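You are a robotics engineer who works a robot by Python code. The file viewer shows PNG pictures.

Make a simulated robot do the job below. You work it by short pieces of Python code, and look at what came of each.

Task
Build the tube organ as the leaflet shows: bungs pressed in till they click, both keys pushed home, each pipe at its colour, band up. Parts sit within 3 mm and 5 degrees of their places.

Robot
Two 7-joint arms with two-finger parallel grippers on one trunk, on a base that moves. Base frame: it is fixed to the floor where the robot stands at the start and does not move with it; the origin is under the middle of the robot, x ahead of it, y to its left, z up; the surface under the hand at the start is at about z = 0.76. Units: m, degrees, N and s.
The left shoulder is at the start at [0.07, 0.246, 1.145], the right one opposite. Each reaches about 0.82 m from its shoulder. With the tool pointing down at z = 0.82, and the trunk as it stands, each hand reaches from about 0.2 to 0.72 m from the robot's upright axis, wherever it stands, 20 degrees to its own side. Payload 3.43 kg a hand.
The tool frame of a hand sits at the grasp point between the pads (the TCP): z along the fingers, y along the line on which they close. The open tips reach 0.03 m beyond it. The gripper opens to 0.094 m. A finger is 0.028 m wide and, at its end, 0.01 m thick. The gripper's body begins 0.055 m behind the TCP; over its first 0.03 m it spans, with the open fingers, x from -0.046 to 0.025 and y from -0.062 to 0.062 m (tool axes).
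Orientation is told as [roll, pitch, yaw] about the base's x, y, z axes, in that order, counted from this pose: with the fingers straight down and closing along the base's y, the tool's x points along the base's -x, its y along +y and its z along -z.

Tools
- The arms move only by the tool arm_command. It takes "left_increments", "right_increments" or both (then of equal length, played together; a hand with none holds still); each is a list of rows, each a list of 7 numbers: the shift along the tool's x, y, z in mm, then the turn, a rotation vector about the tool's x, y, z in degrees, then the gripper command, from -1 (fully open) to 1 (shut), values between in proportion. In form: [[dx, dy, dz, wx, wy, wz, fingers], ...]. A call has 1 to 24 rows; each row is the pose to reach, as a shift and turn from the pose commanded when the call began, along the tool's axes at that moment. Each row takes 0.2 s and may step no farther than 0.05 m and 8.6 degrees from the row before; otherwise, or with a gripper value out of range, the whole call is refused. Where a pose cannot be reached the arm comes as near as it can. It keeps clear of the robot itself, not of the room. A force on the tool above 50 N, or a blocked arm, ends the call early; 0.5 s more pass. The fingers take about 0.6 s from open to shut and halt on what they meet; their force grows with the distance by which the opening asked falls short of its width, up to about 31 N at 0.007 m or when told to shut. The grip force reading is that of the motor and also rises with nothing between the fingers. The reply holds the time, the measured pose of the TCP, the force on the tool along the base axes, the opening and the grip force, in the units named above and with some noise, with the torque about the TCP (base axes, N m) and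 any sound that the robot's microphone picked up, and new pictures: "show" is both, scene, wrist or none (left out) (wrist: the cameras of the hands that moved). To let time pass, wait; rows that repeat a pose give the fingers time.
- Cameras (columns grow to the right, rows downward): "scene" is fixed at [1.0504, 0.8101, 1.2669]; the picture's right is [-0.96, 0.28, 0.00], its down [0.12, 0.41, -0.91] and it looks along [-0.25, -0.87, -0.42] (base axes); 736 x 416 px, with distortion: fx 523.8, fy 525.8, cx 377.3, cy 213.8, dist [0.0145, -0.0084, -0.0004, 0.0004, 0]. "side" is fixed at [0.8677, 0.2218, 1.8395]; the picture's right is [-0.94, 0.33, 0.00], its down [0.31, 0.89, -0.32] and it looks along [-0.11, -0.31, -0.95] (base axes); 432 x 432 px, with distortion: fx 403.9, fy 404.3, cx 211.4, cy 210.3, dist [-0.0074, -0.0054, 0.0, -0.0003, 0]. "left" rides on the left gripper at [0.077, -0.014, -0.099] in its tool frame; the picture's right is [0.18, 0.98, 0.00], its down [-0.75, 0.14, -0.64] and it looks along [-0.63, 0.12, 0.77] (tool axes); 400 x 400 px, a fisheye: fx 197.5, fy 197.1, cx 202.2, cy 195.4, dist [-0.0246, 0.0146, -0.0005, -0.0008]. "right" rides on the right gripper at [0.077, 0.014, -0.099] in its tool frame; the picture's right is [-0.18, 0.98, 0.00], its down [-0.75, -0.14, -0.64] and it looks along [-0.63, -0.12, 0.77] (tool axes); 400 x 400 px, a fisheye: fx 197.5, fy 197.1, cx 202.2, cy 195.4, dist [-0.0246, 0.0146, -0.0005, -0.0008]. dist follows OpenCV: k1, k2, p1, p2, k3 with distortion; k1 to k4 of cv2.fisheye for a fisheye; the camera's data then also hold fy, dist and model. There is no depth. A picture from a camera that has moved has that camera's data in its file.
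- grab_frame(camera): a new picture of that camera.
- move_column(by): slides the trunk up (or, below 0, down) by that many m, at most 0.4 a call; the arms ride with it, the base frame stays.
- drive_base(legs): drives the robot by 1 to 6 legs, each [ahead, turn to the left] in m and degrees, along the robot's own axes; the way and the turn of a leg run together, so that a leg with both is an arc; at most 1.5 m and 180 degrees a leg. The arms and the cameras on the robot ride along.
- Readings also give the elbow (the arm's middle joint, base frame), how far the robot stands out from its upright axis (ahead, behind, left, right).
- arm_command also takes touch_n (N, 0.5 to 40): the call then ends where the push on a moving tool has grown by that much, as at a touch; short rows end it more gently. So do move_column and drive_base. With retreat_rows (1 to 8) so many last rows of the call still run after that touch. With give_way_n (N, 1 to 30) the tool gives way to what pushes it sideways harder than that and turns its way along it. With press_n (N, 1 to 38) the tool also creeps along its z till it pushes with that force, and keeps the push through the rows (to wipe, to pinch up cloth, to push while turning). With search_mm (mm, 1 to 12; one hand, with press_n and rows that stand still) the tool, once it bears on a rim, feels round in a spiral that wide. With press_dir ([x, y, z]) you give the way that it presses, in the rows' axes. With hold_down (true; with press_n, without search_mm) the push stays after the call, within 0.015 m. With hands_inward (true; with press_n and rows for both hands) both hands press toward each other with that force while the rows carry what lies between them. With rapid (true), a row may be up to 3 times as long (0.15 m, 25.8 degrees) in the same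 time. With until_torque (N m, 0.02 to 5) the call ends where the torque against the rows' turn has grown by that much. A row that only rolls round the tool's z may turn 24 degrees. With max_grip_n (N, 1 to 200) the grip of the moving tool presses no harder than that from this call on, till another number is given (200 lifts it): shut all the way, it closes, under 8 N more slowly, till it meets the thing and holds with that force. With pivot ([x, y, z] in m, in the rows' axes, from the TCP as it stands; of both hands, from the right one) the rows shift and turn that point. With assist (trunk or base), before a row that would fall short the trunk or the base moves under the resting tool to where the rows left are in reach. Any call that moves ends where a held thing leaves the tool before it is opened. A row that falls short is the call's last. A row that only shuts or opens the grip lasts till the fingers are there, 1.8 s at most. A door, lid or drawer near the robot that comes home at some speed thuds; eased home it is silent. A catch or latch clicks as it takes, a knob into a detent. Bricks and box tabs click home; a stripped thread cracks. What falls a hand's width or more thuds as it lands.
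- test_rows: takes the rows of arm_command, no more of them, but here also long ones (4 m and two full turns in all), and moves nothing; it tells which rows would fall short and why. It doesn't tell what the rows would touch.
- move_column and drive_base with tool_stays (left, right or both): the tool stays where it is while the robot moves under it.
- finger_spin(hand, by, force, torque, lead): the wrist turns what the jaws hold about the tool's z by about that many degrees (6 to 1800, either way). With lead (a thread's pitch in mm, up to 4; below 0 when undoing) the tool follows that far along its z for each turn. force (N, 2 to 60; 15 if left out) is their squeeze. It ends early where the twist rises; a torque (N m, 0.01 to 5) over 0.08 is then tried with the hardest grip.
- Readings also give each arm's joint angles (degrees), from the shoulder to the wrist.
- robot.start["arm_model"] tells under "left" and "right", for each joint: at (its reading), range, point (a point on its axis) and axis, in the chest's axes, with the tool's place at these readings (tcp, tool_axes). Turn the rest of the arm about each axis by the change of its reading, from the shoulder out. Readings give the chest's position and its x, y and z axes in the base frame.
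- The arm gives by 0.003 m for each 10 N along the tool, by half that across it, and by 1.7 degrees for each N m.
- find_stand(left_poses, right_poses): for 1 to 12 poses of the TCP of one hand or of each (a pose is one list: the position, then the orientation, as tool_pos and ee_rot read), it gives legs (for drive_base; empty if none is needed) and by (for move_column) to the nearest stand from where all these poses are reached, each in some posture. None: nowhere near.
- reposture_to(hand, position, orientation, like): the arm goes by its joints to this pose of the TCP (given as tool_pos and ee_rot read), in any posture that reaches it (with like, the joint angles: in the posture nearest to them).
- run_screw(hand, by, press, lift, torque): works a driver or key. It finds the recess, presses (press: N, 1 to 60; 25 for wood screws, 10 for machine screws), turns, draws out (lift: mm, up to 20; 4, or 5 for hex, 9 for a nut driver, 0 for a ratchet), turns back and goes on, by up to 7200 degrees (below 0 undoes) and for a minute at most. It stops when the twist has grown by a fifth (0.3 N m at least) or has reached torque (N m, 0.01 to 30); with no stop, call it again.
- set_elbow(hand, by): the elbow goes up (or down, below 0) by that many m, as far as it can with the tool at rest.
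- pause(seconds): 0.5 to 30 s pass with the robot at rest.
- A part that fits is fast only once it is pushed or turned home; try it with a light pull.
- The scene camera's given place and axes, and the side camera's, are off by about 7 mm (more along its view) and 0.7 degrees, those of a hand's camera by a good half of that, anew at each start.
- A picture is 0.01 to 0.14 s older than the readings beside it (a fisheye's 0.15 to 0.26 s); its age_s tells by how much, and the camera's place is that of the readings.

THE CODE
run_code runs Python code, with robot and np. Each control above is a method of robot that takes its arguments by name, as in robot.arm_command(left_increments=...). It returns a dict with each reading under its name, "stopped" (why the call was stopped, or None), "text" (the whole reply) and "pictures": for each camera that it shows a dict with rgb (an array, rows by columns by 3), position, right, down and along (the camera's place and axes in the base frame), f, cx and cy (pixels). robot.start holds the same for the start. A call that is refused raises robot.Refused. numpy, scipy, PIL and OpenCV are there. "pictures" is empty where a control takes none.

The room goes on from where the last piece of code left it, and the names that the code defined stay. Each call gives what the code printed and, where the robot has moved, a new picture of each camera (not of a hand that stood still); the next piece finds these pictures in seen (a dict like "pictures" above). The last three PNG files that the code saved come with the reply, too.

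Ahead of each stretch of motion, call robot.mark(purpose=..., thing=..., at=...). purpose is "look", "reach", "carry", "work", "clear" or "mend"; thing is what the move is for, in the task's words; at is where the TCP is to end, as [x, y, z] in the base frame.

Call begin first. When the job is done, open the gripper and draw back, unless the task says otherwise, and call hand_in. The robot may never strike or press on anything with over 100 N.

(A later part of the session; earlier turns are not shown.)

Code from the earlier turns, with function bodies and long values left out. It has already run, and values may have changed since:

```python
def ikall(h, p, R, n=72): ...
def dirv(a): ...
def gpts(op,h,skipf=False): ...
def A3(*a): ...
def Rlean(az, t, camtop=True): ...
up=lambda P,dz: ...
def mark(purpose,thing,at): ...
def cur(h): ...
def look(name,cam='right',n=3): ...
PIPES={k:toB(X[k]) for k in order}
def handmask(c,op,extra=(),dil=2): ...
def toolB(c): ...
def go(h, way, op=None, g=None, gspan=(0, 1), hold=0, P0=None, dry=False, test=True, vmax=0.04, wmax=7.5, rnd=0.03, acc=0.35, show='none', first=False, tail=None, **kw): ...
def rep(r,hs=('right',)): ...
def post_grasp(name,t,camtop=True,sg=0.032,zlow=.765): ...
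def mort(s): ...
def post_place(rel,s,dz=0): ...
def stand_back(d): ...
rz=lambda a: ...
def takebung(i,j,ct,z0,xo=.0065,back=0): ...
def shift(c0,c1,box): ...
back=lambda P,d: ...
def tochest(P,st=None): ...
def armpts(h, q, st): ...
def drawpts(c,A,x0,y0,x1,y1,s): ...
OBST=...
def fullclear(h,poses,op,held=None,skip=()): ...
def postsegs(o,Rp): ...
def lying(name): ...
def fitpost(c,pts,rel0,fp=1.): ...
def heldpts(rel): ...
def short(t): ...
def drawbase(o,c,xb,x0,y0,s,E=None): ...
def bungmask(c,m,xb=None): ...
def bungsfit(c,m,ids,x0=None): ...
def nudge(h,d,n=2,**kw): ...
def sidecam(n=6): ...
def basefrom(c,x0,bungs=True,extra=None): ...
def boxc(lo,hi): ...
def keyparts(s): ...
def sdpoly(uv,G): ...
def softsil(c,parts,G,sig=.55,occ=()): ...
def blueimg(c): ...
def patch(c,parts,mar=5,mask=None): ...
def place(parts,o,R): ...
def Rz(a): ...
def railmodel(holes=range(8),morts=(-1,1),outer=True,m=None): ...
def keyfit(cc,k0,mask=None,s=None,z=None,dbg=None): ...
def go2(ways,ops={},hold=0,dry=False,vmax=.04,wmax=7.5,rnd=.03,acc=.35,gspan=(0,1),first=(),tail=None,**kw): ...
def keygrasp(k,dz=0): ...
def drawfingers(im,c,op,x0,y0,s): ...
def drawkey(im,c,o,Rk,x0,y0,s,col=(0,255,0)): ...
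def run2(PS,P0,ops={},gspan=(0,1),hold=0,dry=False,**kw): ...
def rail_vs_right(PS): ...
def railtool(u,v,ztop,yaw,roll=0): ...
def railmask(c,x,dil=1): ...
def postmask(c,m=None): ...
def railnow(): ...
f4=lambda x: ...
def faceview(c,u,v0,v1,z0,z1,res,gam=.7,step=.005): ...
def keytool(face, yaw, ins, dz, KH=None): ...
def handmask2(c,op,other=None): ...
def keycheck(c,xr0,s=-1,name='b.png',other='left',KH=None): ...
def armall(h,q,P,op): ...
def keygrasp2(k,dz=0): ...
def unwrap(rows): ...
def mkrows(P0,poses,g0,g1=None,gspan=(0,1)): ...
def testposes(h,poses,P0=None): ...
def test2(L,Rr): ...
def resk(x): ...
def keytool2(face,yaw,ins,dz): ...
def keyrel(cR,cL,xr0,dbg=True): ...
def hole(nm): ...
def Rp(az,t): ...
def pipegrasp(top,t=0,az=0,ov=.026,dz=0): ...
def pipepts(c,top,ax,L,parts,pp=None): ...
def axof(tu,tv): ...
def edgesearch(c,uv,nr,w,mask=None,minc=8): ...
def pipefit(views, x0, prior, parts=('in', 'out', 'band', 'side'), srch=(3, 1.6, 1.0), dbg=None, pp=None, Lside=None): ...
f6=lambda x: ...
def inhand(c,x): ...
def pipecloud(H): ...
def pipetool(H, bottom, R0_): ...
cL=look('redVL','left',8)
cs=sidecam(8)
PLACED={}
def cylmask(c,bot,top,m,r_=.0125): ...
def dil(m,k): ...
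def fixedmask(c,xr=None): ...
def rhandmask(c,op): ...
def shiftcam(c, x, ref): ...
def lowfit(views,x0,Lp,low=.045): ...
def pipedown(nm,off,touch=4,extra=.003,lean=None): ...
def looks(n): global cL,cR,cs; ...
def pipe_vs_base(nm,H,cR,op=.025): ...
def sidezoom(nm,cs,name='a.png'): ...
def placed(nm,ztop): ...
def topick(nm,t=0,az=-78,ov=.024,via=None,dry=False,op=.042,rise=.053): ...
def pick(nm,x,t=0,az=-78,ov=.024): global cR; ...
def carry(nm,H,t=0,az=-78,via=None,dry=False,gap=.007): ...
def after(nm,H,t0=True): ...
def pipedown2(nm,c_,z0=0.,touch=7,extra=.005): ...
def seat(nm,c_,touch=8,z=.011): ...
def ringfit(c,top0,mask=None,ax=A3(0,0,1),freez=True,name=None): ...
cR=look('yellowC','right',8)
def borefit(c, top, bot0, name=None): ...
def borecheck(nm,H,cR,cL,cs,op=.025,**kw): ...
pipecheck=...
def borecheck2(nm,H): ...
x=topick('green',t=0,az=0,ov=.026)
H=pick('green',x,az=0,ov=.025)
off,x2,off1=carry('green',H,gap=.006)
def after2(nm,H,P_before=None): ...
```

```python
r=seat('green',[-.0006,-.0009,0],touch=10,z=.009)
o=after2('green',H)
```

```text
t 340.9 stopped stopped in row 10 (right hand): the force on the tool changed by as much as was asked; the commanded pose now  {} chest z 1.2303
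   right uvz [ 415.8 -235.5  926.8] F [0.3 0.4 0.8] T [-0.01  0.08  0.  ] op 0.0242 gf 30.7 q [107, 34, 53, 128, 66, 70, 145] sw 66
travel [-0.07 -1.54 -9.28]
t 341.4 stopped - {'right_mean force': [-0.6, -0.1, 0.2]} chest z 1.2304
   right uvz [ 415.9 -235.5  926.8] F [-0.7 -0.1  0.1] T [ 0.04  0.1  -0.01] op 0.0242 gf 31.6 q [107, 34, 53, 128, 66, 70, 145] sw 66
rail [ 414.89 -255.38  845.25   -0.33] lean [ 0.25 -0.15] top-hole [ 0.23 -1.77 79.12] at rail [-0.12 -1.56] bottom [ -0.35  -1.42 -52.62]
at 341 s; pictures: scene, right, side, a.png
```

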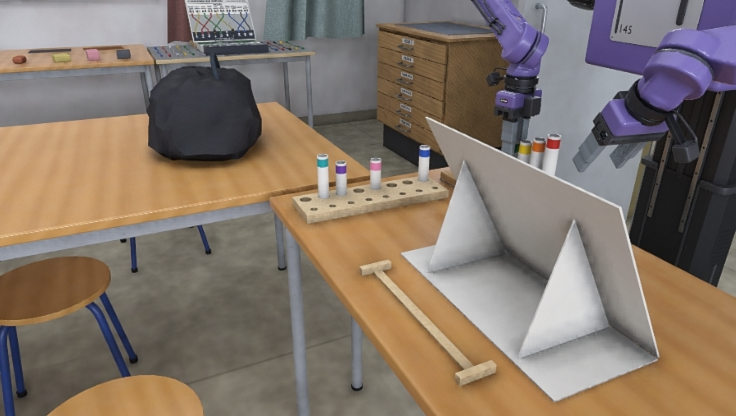

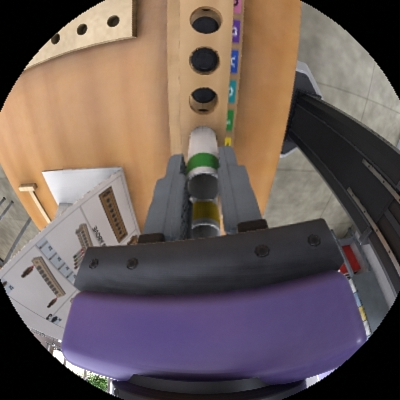

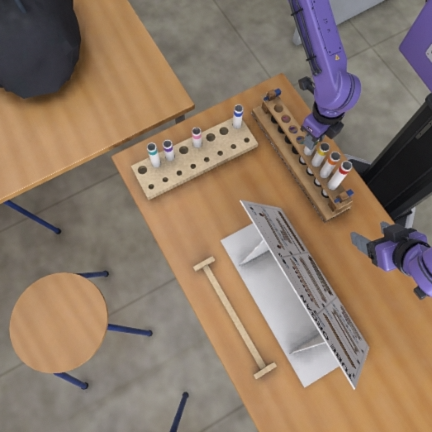

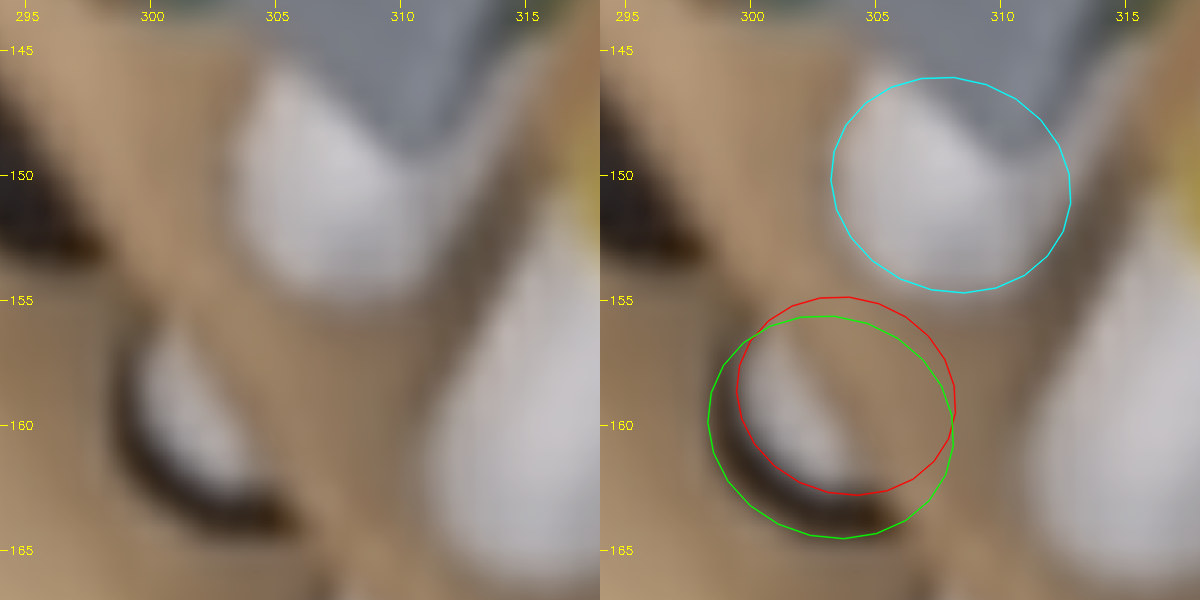

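```python
placed('green',.9215)
P=cur('right')
def fingerpts(op):
    w=op/2; L=[]
    for sg in (1,-1):
        for xx in np.linspace(-.014,.014,8):
            for zz in np.linspace(-.055,.032,30):
                for yy in ((w,w+.010) if zz>.01 else (w-.002,w+.016)): L.append((xx,sg*yy,zz))
    return np.array(L)
def dplaced(Pn): return {nm:round(float((np.hypot(np.maximum(np.linalg.norm(Pn[:,:2]-hole(nm)[:2],axis=1)-.0124,0),np.maximum(Pn[:,2]-zt,0))).min()*1000),1) for nm,zt in PLACED.items()}
for t in (16,18,20,22):
    G_=pipegrasp(PIPES['teal']+[.004,0,-.004],t,-6,.026); L_=PIPES['teal'][2]-.759
    pl=pipegrasp(A3(*hole('teal')[:2],.792+L_),t,-88,.026); A=np.vstack([fingerpts(.024),gpts(.024,'right')])@pl[1].T+pl[0]
    print(t,short(testposes('right',[up(P,.05),(A3(.6,-.33,.98),Rlean(-40,10)),up(G_,.05),G_,up(G_,.04),(A3(.5,-.3,.99),Rlean(-70,t)),up(pl,.08),pl,up(pl,.055)])),np.round(ikall('right',*tochest(G_))[:1,3]),dplaced(A))
```

```text
16 every row is in reach [19.] {'red': 69.4, 'orange': 37.6, 'yellow': 24.1, 'green': 5.3}
18 every row is in reach [29.] {'red': 65.7, 'orange': 35.3, 'yellow': 21.8, 'green': 4.1}
20 every row is in reach [35.] {'red': 61.6, 'orange': 33.0, 'yellow': 19.5, 'green': 3.0}
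22 every row is in reach [39.] {'red': 57.4, 'orange': 30.1, 'yellow': 17.0, 'green': 2.1}
at 341 s; pictures: scene, side
```

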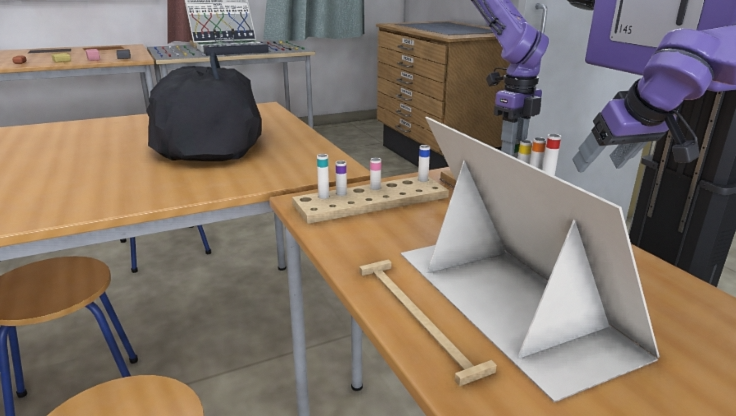

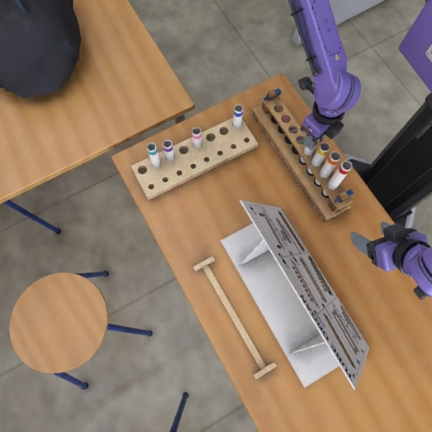

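```python
XO=[0.]
def pipegrasp(top,t=0,az=0,ov=.026,dz=0):
    R=Rlean(az,t,True); c=np.asarray(top)+[0,0,-ov/2+dz]+dirv(az)*XO[0]; return c-R[:,2]*(.032-ov/2),R
XO[0]=.002
x=topick('teal',t=18,az=-6,ov=.026,via=[(A3(.58,-.335,.975),Rlean(-45,9))])
```

```text
{'arm': {}, 'hand': {'pipes': (19, 15), 'yellow': (10, 0), 'green': (6, 0)}} end q [89. 21. 58. 40. 93. 60.  4.] sw [66. 63. 59. 57. 57. 59.] err 0.0
16 rows
t 345.5 stopped - {'right_mean force': [0.4, -0.4, -0.4]} chest z 1.2305
   right uvz [ 778.2 -437.5  919.9] F [-0.4  1.5 -0.1] T [-0.   -0.01  0.01] op 0.0412 gf 0.0 q [89, 22, 58, 41, 92, 60, 5] sw 60
      cam-pose [ 779.8 -439.7  919.7] off aim [ 0.  -2.6  2.5] [ 0.12 -0.31 -0.31]
pipe [ 783.7  -435.27  874.7    -0.03   -0.1    95.15] {'in': (26, 0.63), 'out': (9, 0.47), 'b0': (10, 0.42), 'b1': (11, 0.25), 'side': (51, 0.64)} from hand [  3.95   4.38 -44.99]
at 346 s; pictures: scene, right, side, b.png, a.png
```

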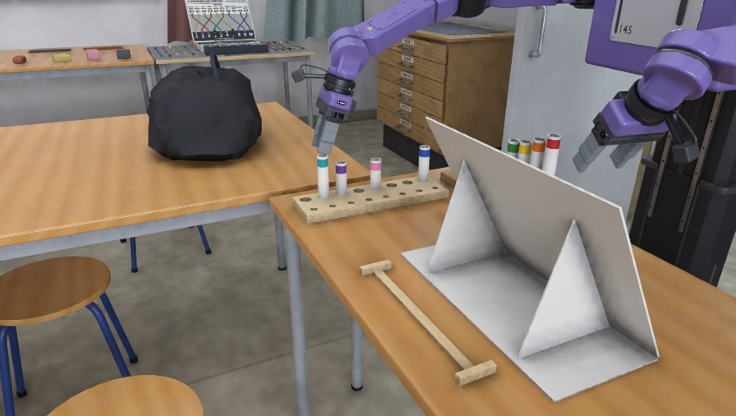

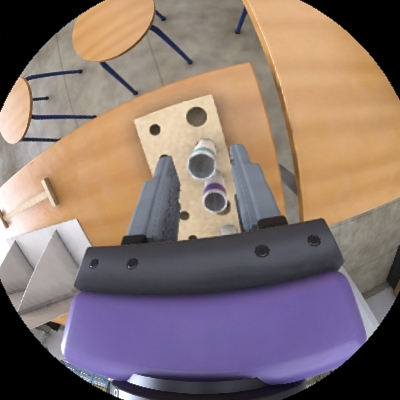

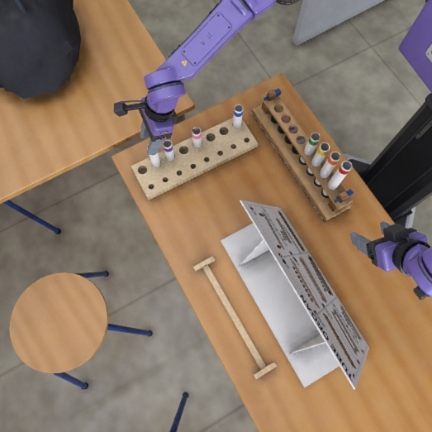

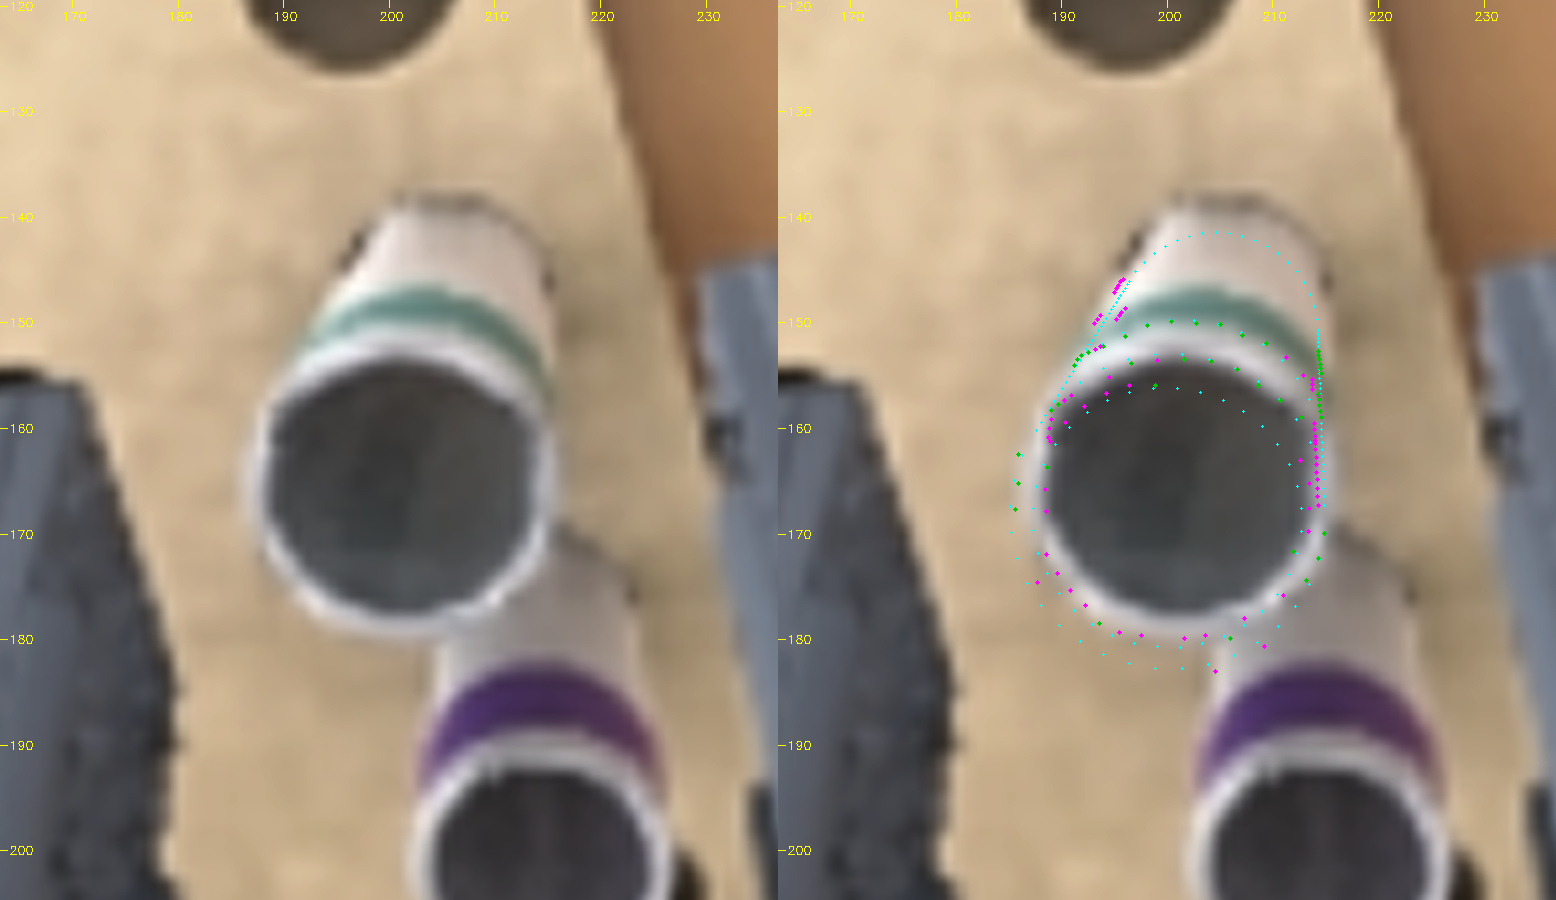

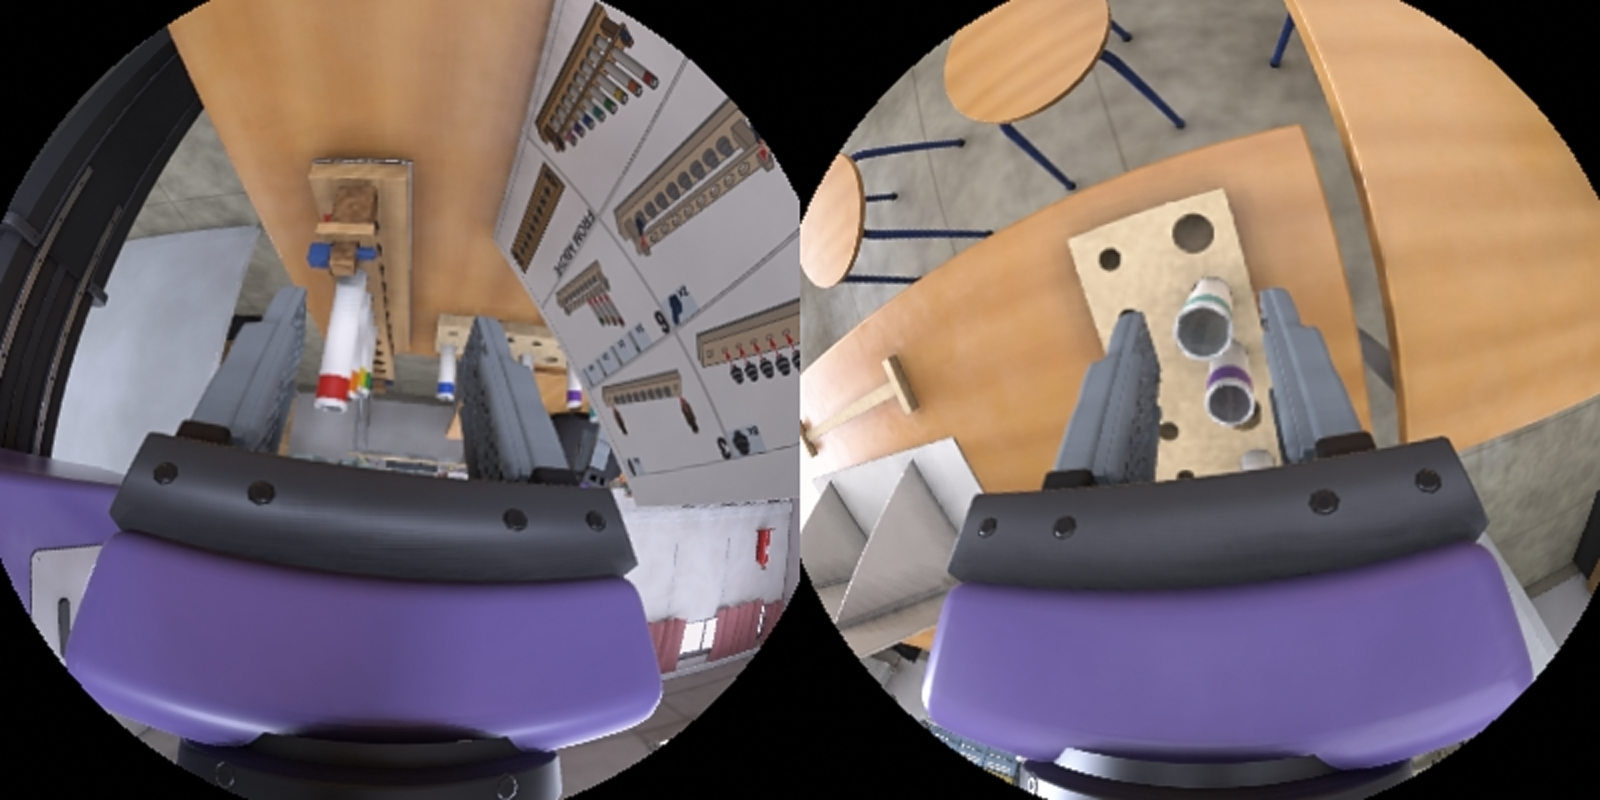

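```python
def standfit(c,top0,op,name='b.png',lean=.3):
    tp,q=ringfit(c,top0,None,freez=False)
    x,q=pipefit([(c,handmask(c,op))],np.r_[tp,0,0,top0[2]-.779],[.003,.003,.0015,lean,lean,.0001],srch=(1.2,.9),dbg=name); print('pipe',f6(x),{str(k):v for k,v in q.items()},'from hand',f4(x[:3]-toolB(c)[0])); return x
x=standfit(cR,PIPES['teal']+[.001,0,.001],.041)
```

```text
pipe [ 786.08 -436.92  874.95   -0.11    0.04   96.15] {'in': (36, 0.27), 'out': (19, 0.27), 'b0': (11, 0.18), 'b1': (11, 0.27), 'side': (58, 0.31)} from hand [  6.33   2.73 -44.75]
at 346 s; pictures: b.png
```

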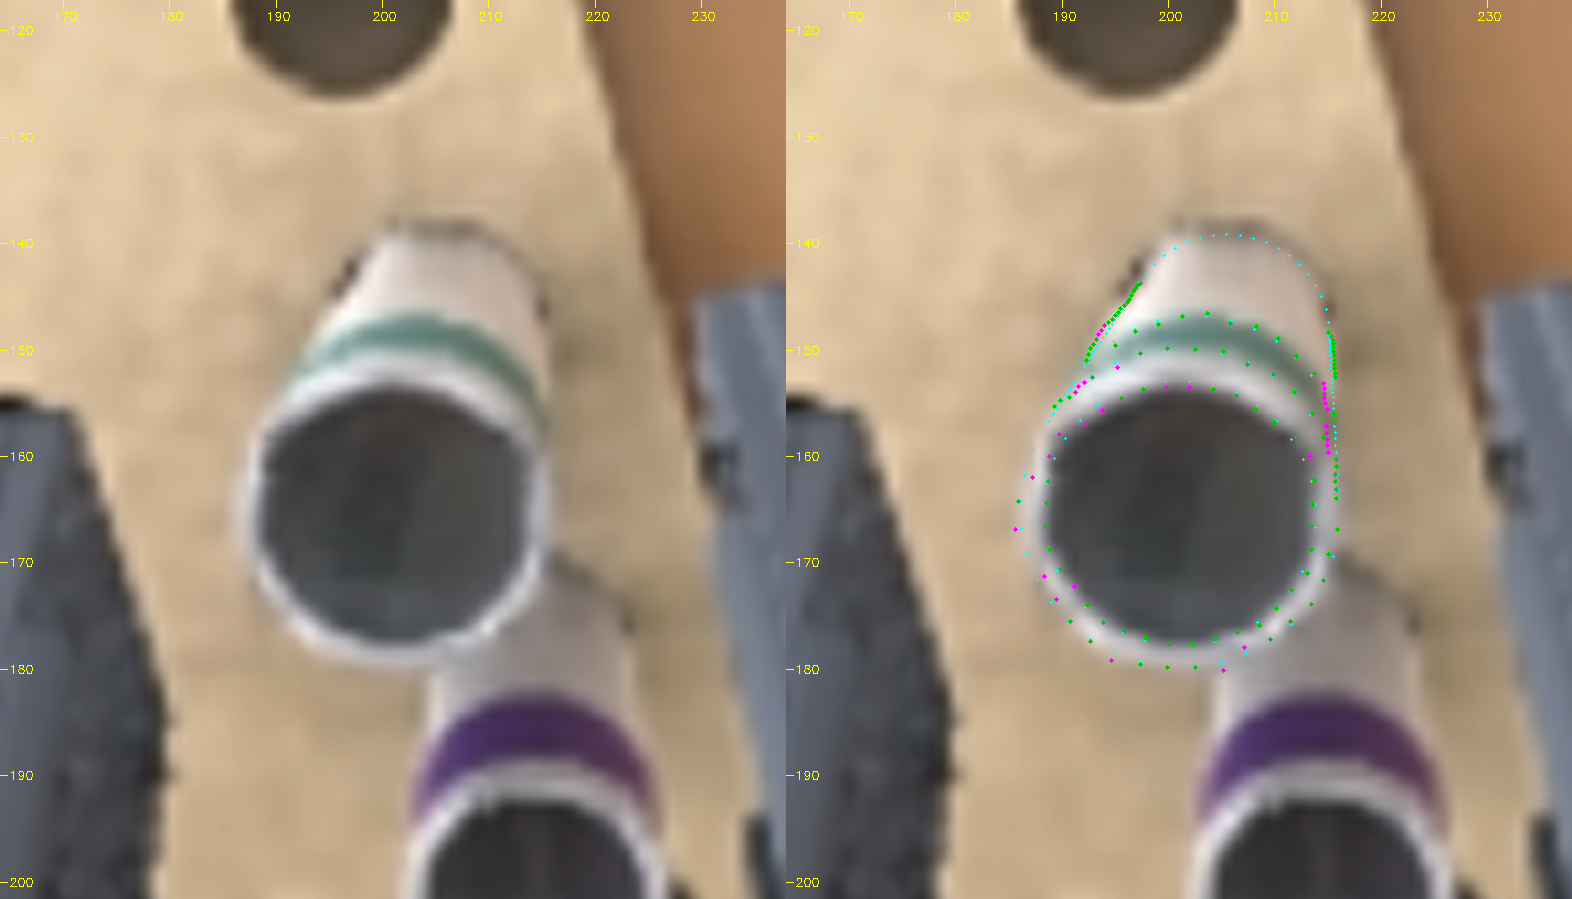

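```python
def pick(nm,x,t=0,az=-78,ov=.024):
    T=pipegrasp(x[:3],t,az,ov); mark('reach',nm+' pipe',T[0])
    r=go('right',[up(T,ov+.002),T],op=.038,gspan=(0,.6),vmax=.014,rnd=.008,tail=[1.,1.])
    op=r['right_opening']; assert .022<op<.026
    global cR
    cR=look(nm+'C','right',8); xg=standfit(cR,x[:3],op+.001,'c.png',lean=.5); xg[5]=xg[2]-.761; H=inhand(cR,xg); print('in hand',f4(H['top']),H['ax'].round(4),'L',round(H['L'],4)); return H
H=pick('teal',x,t=18,az=-6,ov=.026)
P=cur('right'); HVr=pipetool(H,hole('teal')+[0,0,.006],Rlean(-88,18))
viaT=[(P[0]+[-.04,.075,.085],Rlean(-18,18)),(A3(HVr[0][0]+.06,HVr[0][1]-.04,HVr[0][2]+.03),Rlean(-78,18))]
carry('teal',H,t=18,az=-88,via=viaT,dry=True,gap=.006)
pl=up(HVr,-.058); print(dplaced(np.vstack([fingerpts(.024),gpts(.024,'right')])@pl[1].T+pl[0]))
```

```text
t 347.6 stopped - {'right_mean force': [0.0, -0.1, 0.1]} chest z 1.2305
   right uvz [ 781.4 -434.   879. ] F [0.4 0.1 1.1] T [-0.   -0.03 -0.03] op 0.0242 gf 31.0 q [82, 16, 60, 30, 94, 59, 0] sw 61
      cam-pose [ 782.3 -435.1  878.6] off aim [ 0.1  1.4 -1.4] [-0.08 -0.03  0.21]
pipe [ 784.   -434.99  875.44   -0.08    0.12   95.95] {'in': (16, 0.18), 'out': (7, 0.35), 'b0': (7, 0.29), 'b1': (8, 0.19), 'side': (19, 0.06)} from hand [ 1.67  0.11 -3.19]
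in hand [ 0.59 -0.28  3.55] [ 0.308 -0.001 -0.951] L 0.1144
{'arm': {}, 'hand': {'pipes': (38, 0), 'green': (23, 15)}, 'held': {'table': (27, 0), 'pipes': (16, 1), 'tray': (9, 0), 'rail': (7, 15), 'green': (13, 15)}} end q [116.  27.  51. 129.  67.  88. 151.] sw [60. 56. 54. 54. 57. 59.] err 0.0
17 rows
every row is in reach
{'red': 68.7, 'orange': 38.8, 'yellow': 19.1, 'green': 6.8}
at 348 s; pictures: scene, right, side, c.png
```

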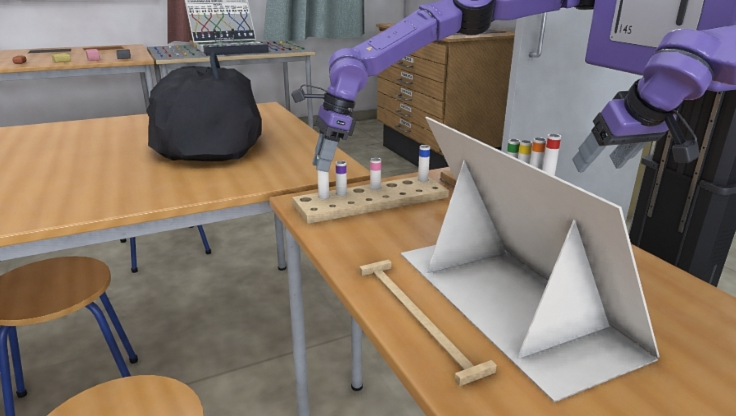

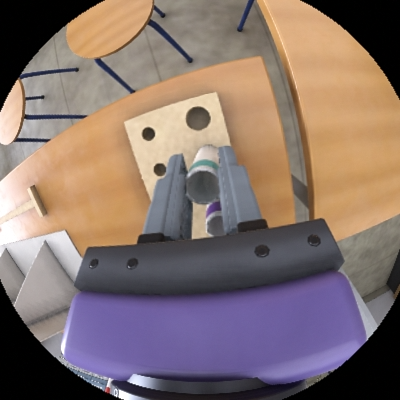

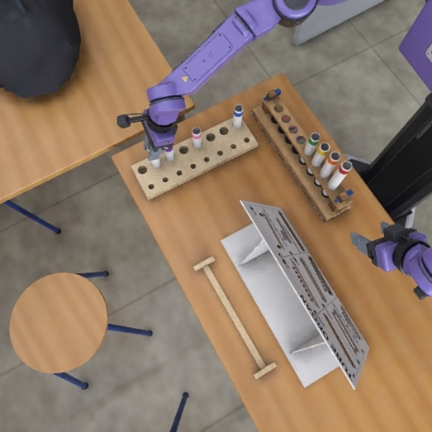

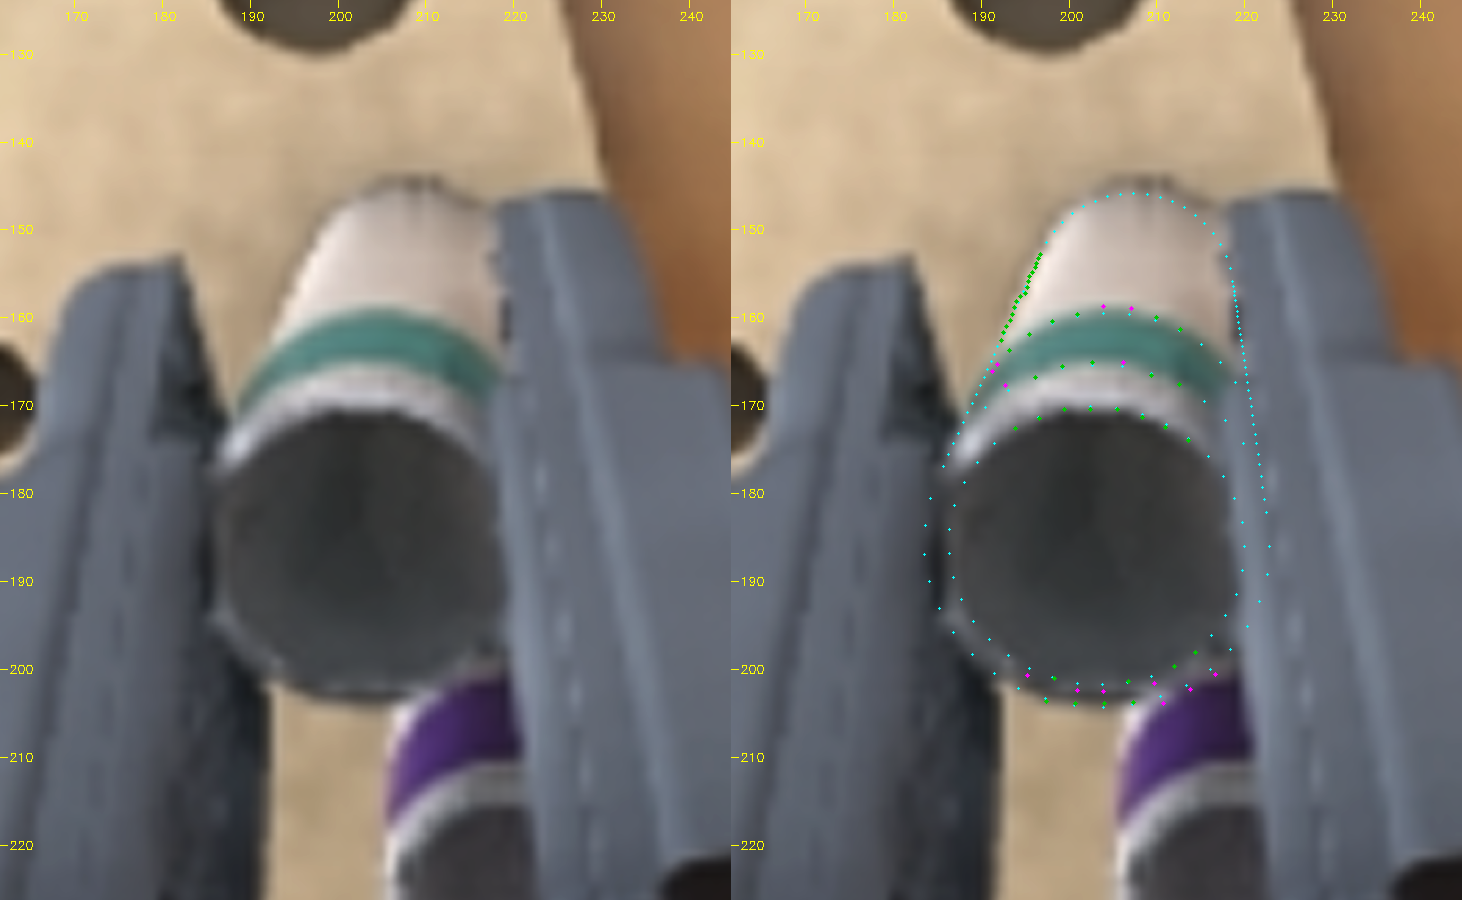

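```python
import inspect
print(H, viaT)
print(cur('right'))
```

```text
{'top': array([ 0.001, -0.   ,  0.004]), 'ax': array([ 0.308, -0.001, -0.951]), 'L': np.float64(0.11443559986590157)} [(array([ 0.742, -0.36 ,  0.964]), array([[ 0.905, -0.309,  0.294],
       [-0.294, -0.951, -0.095],
       [ 0.309,  0.   , -0.951]])), (array([ 0.474, -0.313,  0.997]), array([[ 0.198, -0.978,  0.064],
       [-0.93 , -0.208, -0.302],
       [ 0.309,  0.   , -0.951]]))]
(array([ 0.782, -0.435,  0.879]), array([[ 0.946, -0.101,  0.308],
       [-0.096, -0.995, -0.032],
       [ 0.31 ,  0.001, -0.951]]))
at 348 s; pictures: none, as the robot has not moved
```

```python
off,x2,off1=carry('teal',H,t=18,az=-88,via=viaT,gap=.006)
```

```text
{'arm': {}, 'hand': {'pipes': (38, 0), 'green': (23, 15)}, 'held': {'table': (27, 0), 'pipes': (16, 1), 'tray': (9, 0), 'rail': (7, 15), 'green': (13, 15)}} end q [116.  27.  51. 129.  67.  88. 151.] sw [60. 56. 54. 54. 57. 59.] err 0.0
17 rows
t 351.5 stopped - {'right_mean force': [0.5, 0.4, -0.3]} chest z 1.2296
   right uvz [ 413.  -271.4  968.3] F [ 0.5 -0.2  1. ] T [0.01 0.01 0.01] op 0.0242 gf 30.8 q [117, 27, 51, 129, 68, 87, 151] sw 58
      cam-pose [ 413.4 -272.9  968.7] off aim [-0.6  0.5  1.4] [ 0.14 -0.06 -0.04]
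  rail R [ 415.57 -254.92  843.56   -0.28] (151, 0.21)
  rail S [ 416.1  -254.62  843.7    -0.52] (89, 0.09)
  by the grip [-1.61 -0.3   7.55] lean [-0.06 -0.14]
  right cam   [-2.08 -0.37  7.86] lean [ 0.05 -0.04] L 114.4
  all cams    [-2.09 -0.33  8.  ] lean [ 0.03 -0.02] L 114.3 [(27, 0.11), (48, 0.07)]
at 352 s; pictures: scene, right, side, b.png, a.png
```

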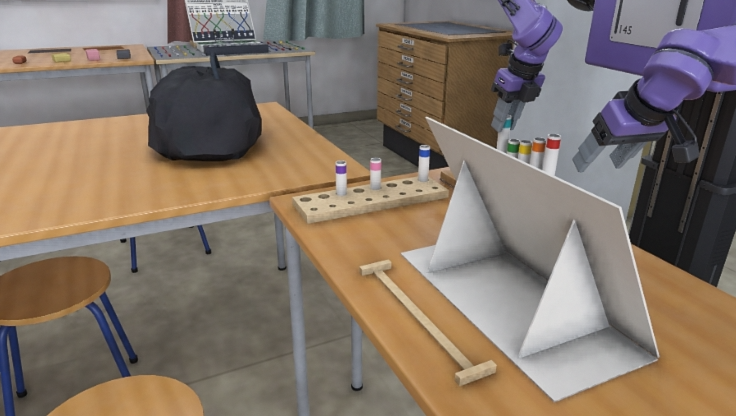

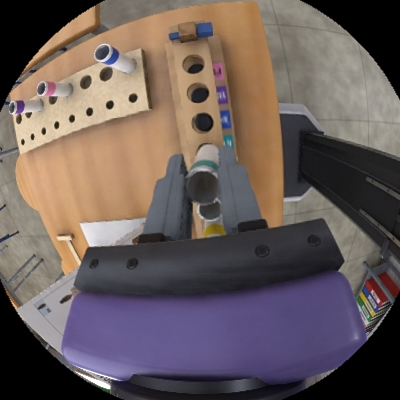

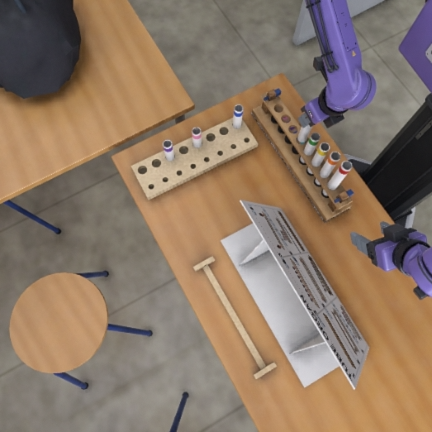

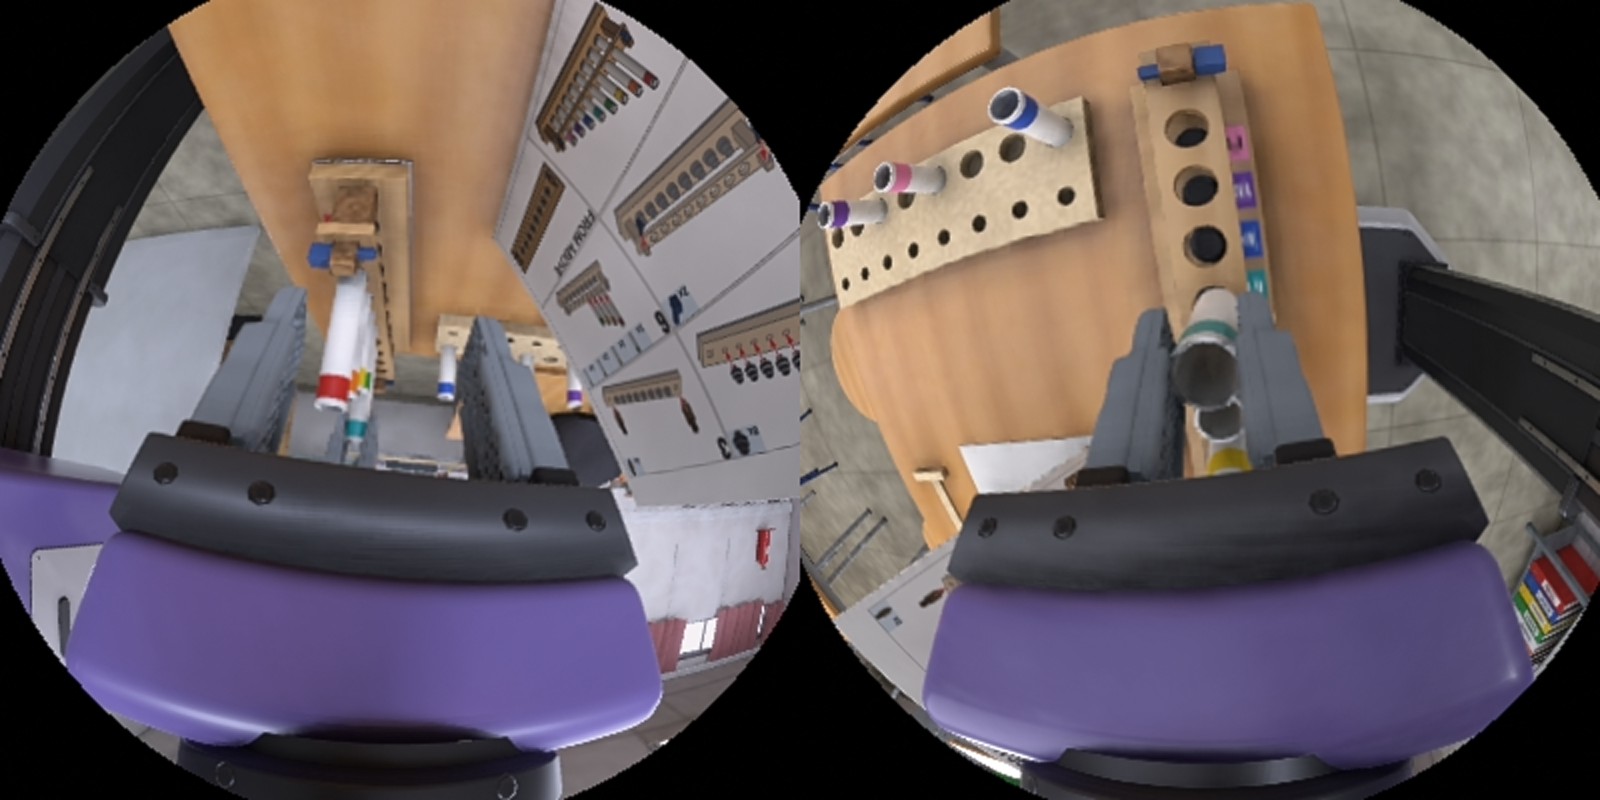

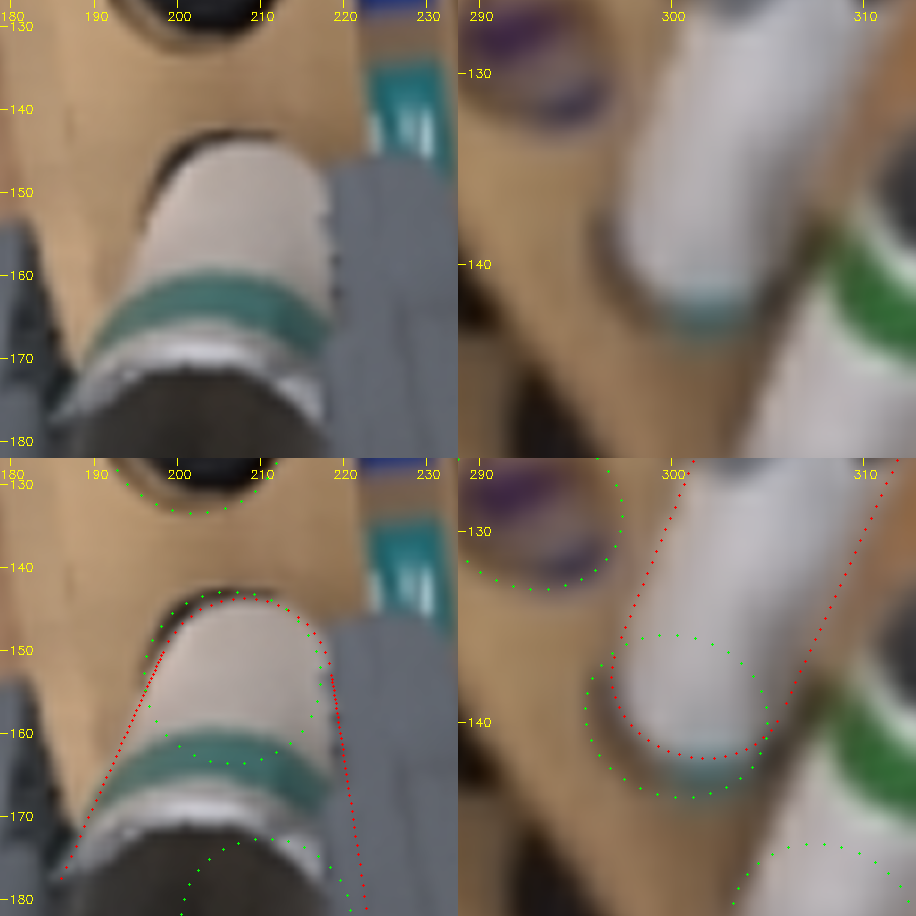

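```python
H['L']=x2[5]
o=np.array(off); o[0]*=.85; o[1]*=.85
r=pipedown('teal',o,touch=10,extra=.004)
res=after2('teal',H)
```

```text
t 355.1 stopped stopped in row 15 (right hand): the force on the tool changed by as much as was asked; the commanded pose now  {} chest z 1.2295
   right uvz [ 415.6 -272.4  919.7] F [-0.8 -1.3 -1.2] T [-0.05  0.07  0.  ] op 0.0242 gf 30.5 q [110, 24, 48, 125, 63, 83, 155] sw 59
travel [  2.73  -1.49 -49.49] of 59.7 | left to go 10.2
t 355.6 stopped - {'right_mean force': [-1.4, -0.7, -1.3]} chest z 1.2296
   right uvz [ 416.2 -271.2  919.3] F [-1.8 -1.3 -1.5] T [-0.05  0.17  0.02] op 0.0242 gf 31.1 q [110, 24, 48, 125, 63, 84, 155] sw 58
rail [ 415.56 -255.98  843.6    -0.31] lean [0.37 0.44] top-hole [ 0.88  0.42 72.32] at rail [ 0.42 -0.13] bottom [  0.15  -0.45 -41.93]
at 356 s; pictures: scene, right, side, a.png
```

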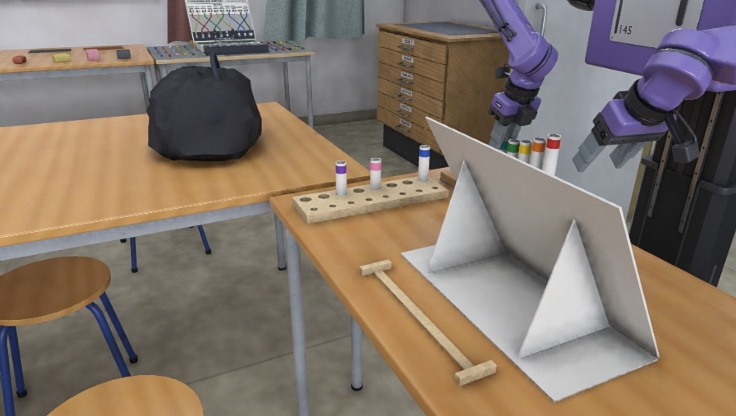

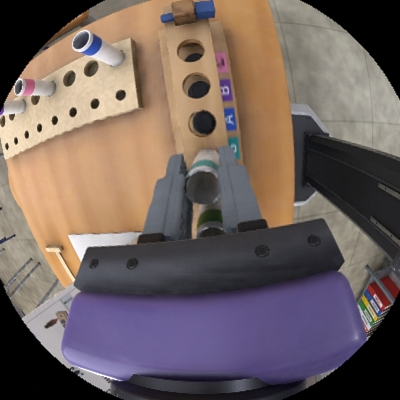

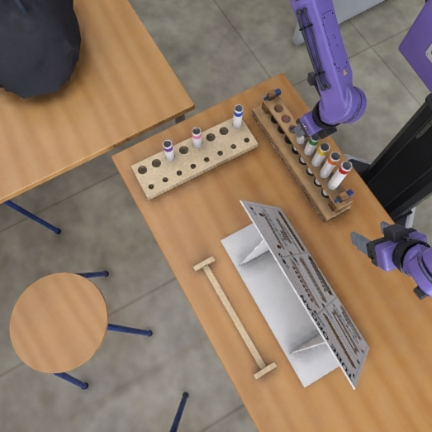

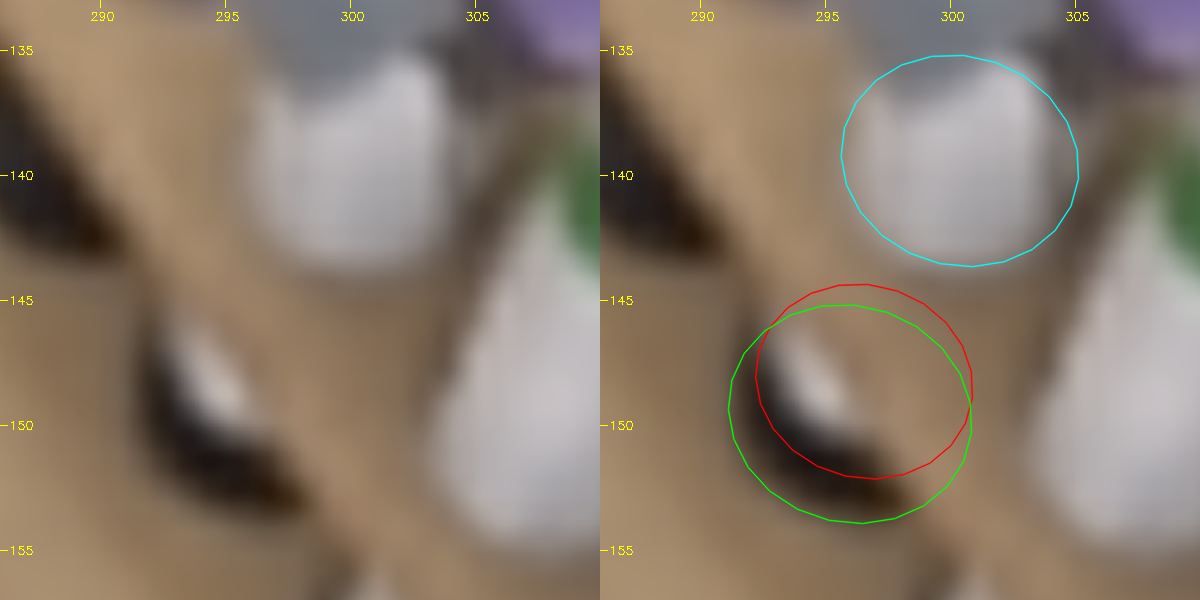

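```python
r=seat('teal',[-.0011,-.0003,0],touch=12,z=.011)
res=after2('teal',H)
```

```text
t 358.4 stopped stopped in row 11 (right hand): the force on the tool changed by as much as was asked; the commanded pose now  {} chest z 1.2294
   right uvz [ 414.9 -271.9  910.8] F [-0.6  0.7  1. ] T [-0.01  0.04  0.04] op 0.0242 gf 30.8 q [109, 23, 48, 124, 62, 83, 156] sw 59
travel [-1.7  -0.51 -8.  ]
t 359.0 stopped - {'right_mean force': [-0.1, -0.2, 0.3]} chest z 1.2296
   right uvz [ 414.9 -271.8  910.8] F [-0.1 -1.   0.9] T [-0.    0.04 -0.01] op 0.0242 gf 30.9 q [109, 23, 48, 124, 62, 83, 156] sw 59
rail [ 415.36 -255.17  845.28   -0.4 ] lean [0.05 0.38] top-hole [-0.28  0.06 63.37] at rail [-0.34 -0.36] bottom [ -0.38  -0.7  -50.88]
at 359 s; pictures: scene, right, side, a.png
```

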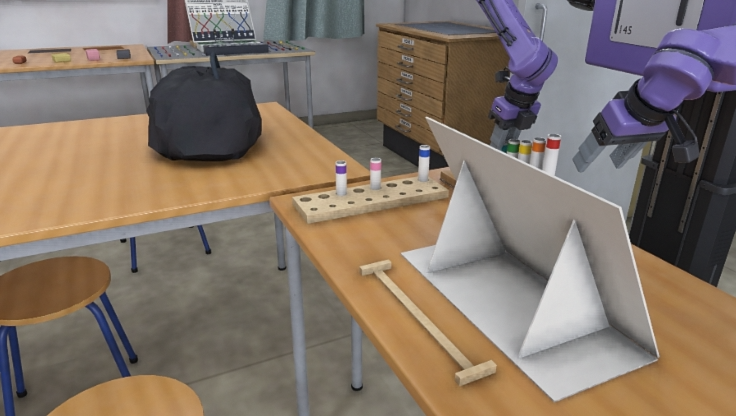

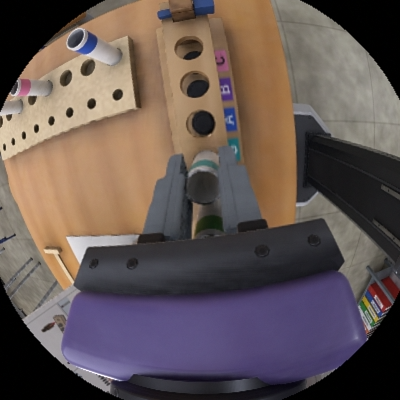

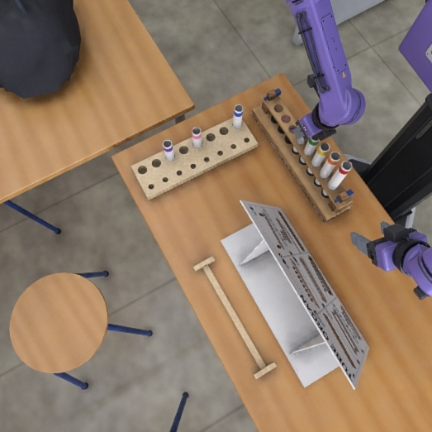

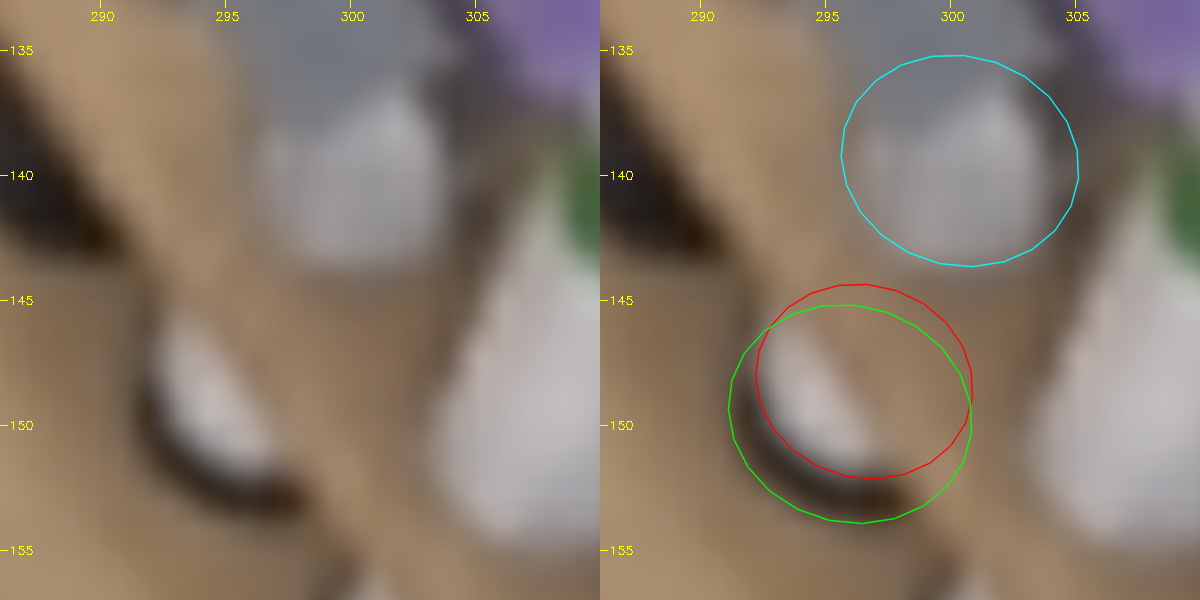

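```python
placed('teal',.907)
print(PIPES, XO, PLACED)
XO[0]=0.
topick('blue',0,-78,.024,dry=True)
print(hole('blue'),hole('purple'),hole('pink'))
print({k:v for k,v in OBST.items()})
```

```text
{'blue': array([ 0.52 , -0.433,  0.863]), 'purple': array([ 0.739, -0.437,  0.852]), 'pink': array([ 0.651, -0.436,  0.847])} [0.002] {'red': 0.9635, 'orange': 0.9455, 'yellow': 0.9285, 'green': 0.9215, 'teal': 0.907}
{'arm': {}, 'hand': {'pipes': (20, 9), 'yellow': (31, 0), 'green': (11, 0), 'teal': (8, 0)}} end q [113.  55.  39. 108.  76.  66. 102.] sw [58. 59. 62. 61.] err 0.0
10 rows
every row is in reach
[ 0.414 -0.313  0.844] [ 0.414 -0.351  0.844] [ 0.414 -0.389  0.844]
{'organ': ((0.371, -0.455, 0.76), (0.458, -0.058, 0.783)), 'bungs': ((0.399, -0.404, 0.78), (0.43, -0.108, 0.805)), 'tray': ((0.494, -0.47, 0.76), (0.856, -0.347, 0.778)), 'post0': ((0.4035, -0.441, 0.78), (0.4235, -0.423, 0.864)), 'post9': ((0.4055, -0.09, 0.78), (0.4255, -0.072, 0.864)), 'rail': ((0.392, -0.452, 0.833), (0.437, -0.06, 0.843)), 'key0': ((0.386, -0.439, 0.843), (0.437, -0.425, 0.858)), 'key9': ((0.388, -0.088, 0.843), (0.439, -0.074, 0.858)), 'red': ((np.float64(0.4029749321888582), np.float64(-0.1355035733291036), 0.79), (np.float64(0.42797493218885824), np.float64(-0.11050357332910359), 0.9635)), 'orange': ((np.float64(0.4026963801348987), np.float64(-0.17350255237793114), 0.79), (np.float64(0.42769638013489875), np.float64(-0.1485025523779311), 0.9455)), 'yellow': ((np.float64(0.40241782808093923), np.float64(-0.2115015314267587), 0.79), (np.float64(0.42741782808093925), np.float64(-0.18650153142675868), 0.9285)), 'green': ((np.float64(0.40213927602697974), np.float64(-0.24950051047558625), 0.79), (np.float64(0.42713927602697976), np.float64(-0.22450051047558622), 0.9215)), 'teal': ((np.float64(0.4018607239730202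), np.float64(-0.2874994895244138), 0.79), (np.float64(0.4268607239730202), np.float64(-0.26249948952441376), 0.907))}
at 359 s; pictures: scene, side
```

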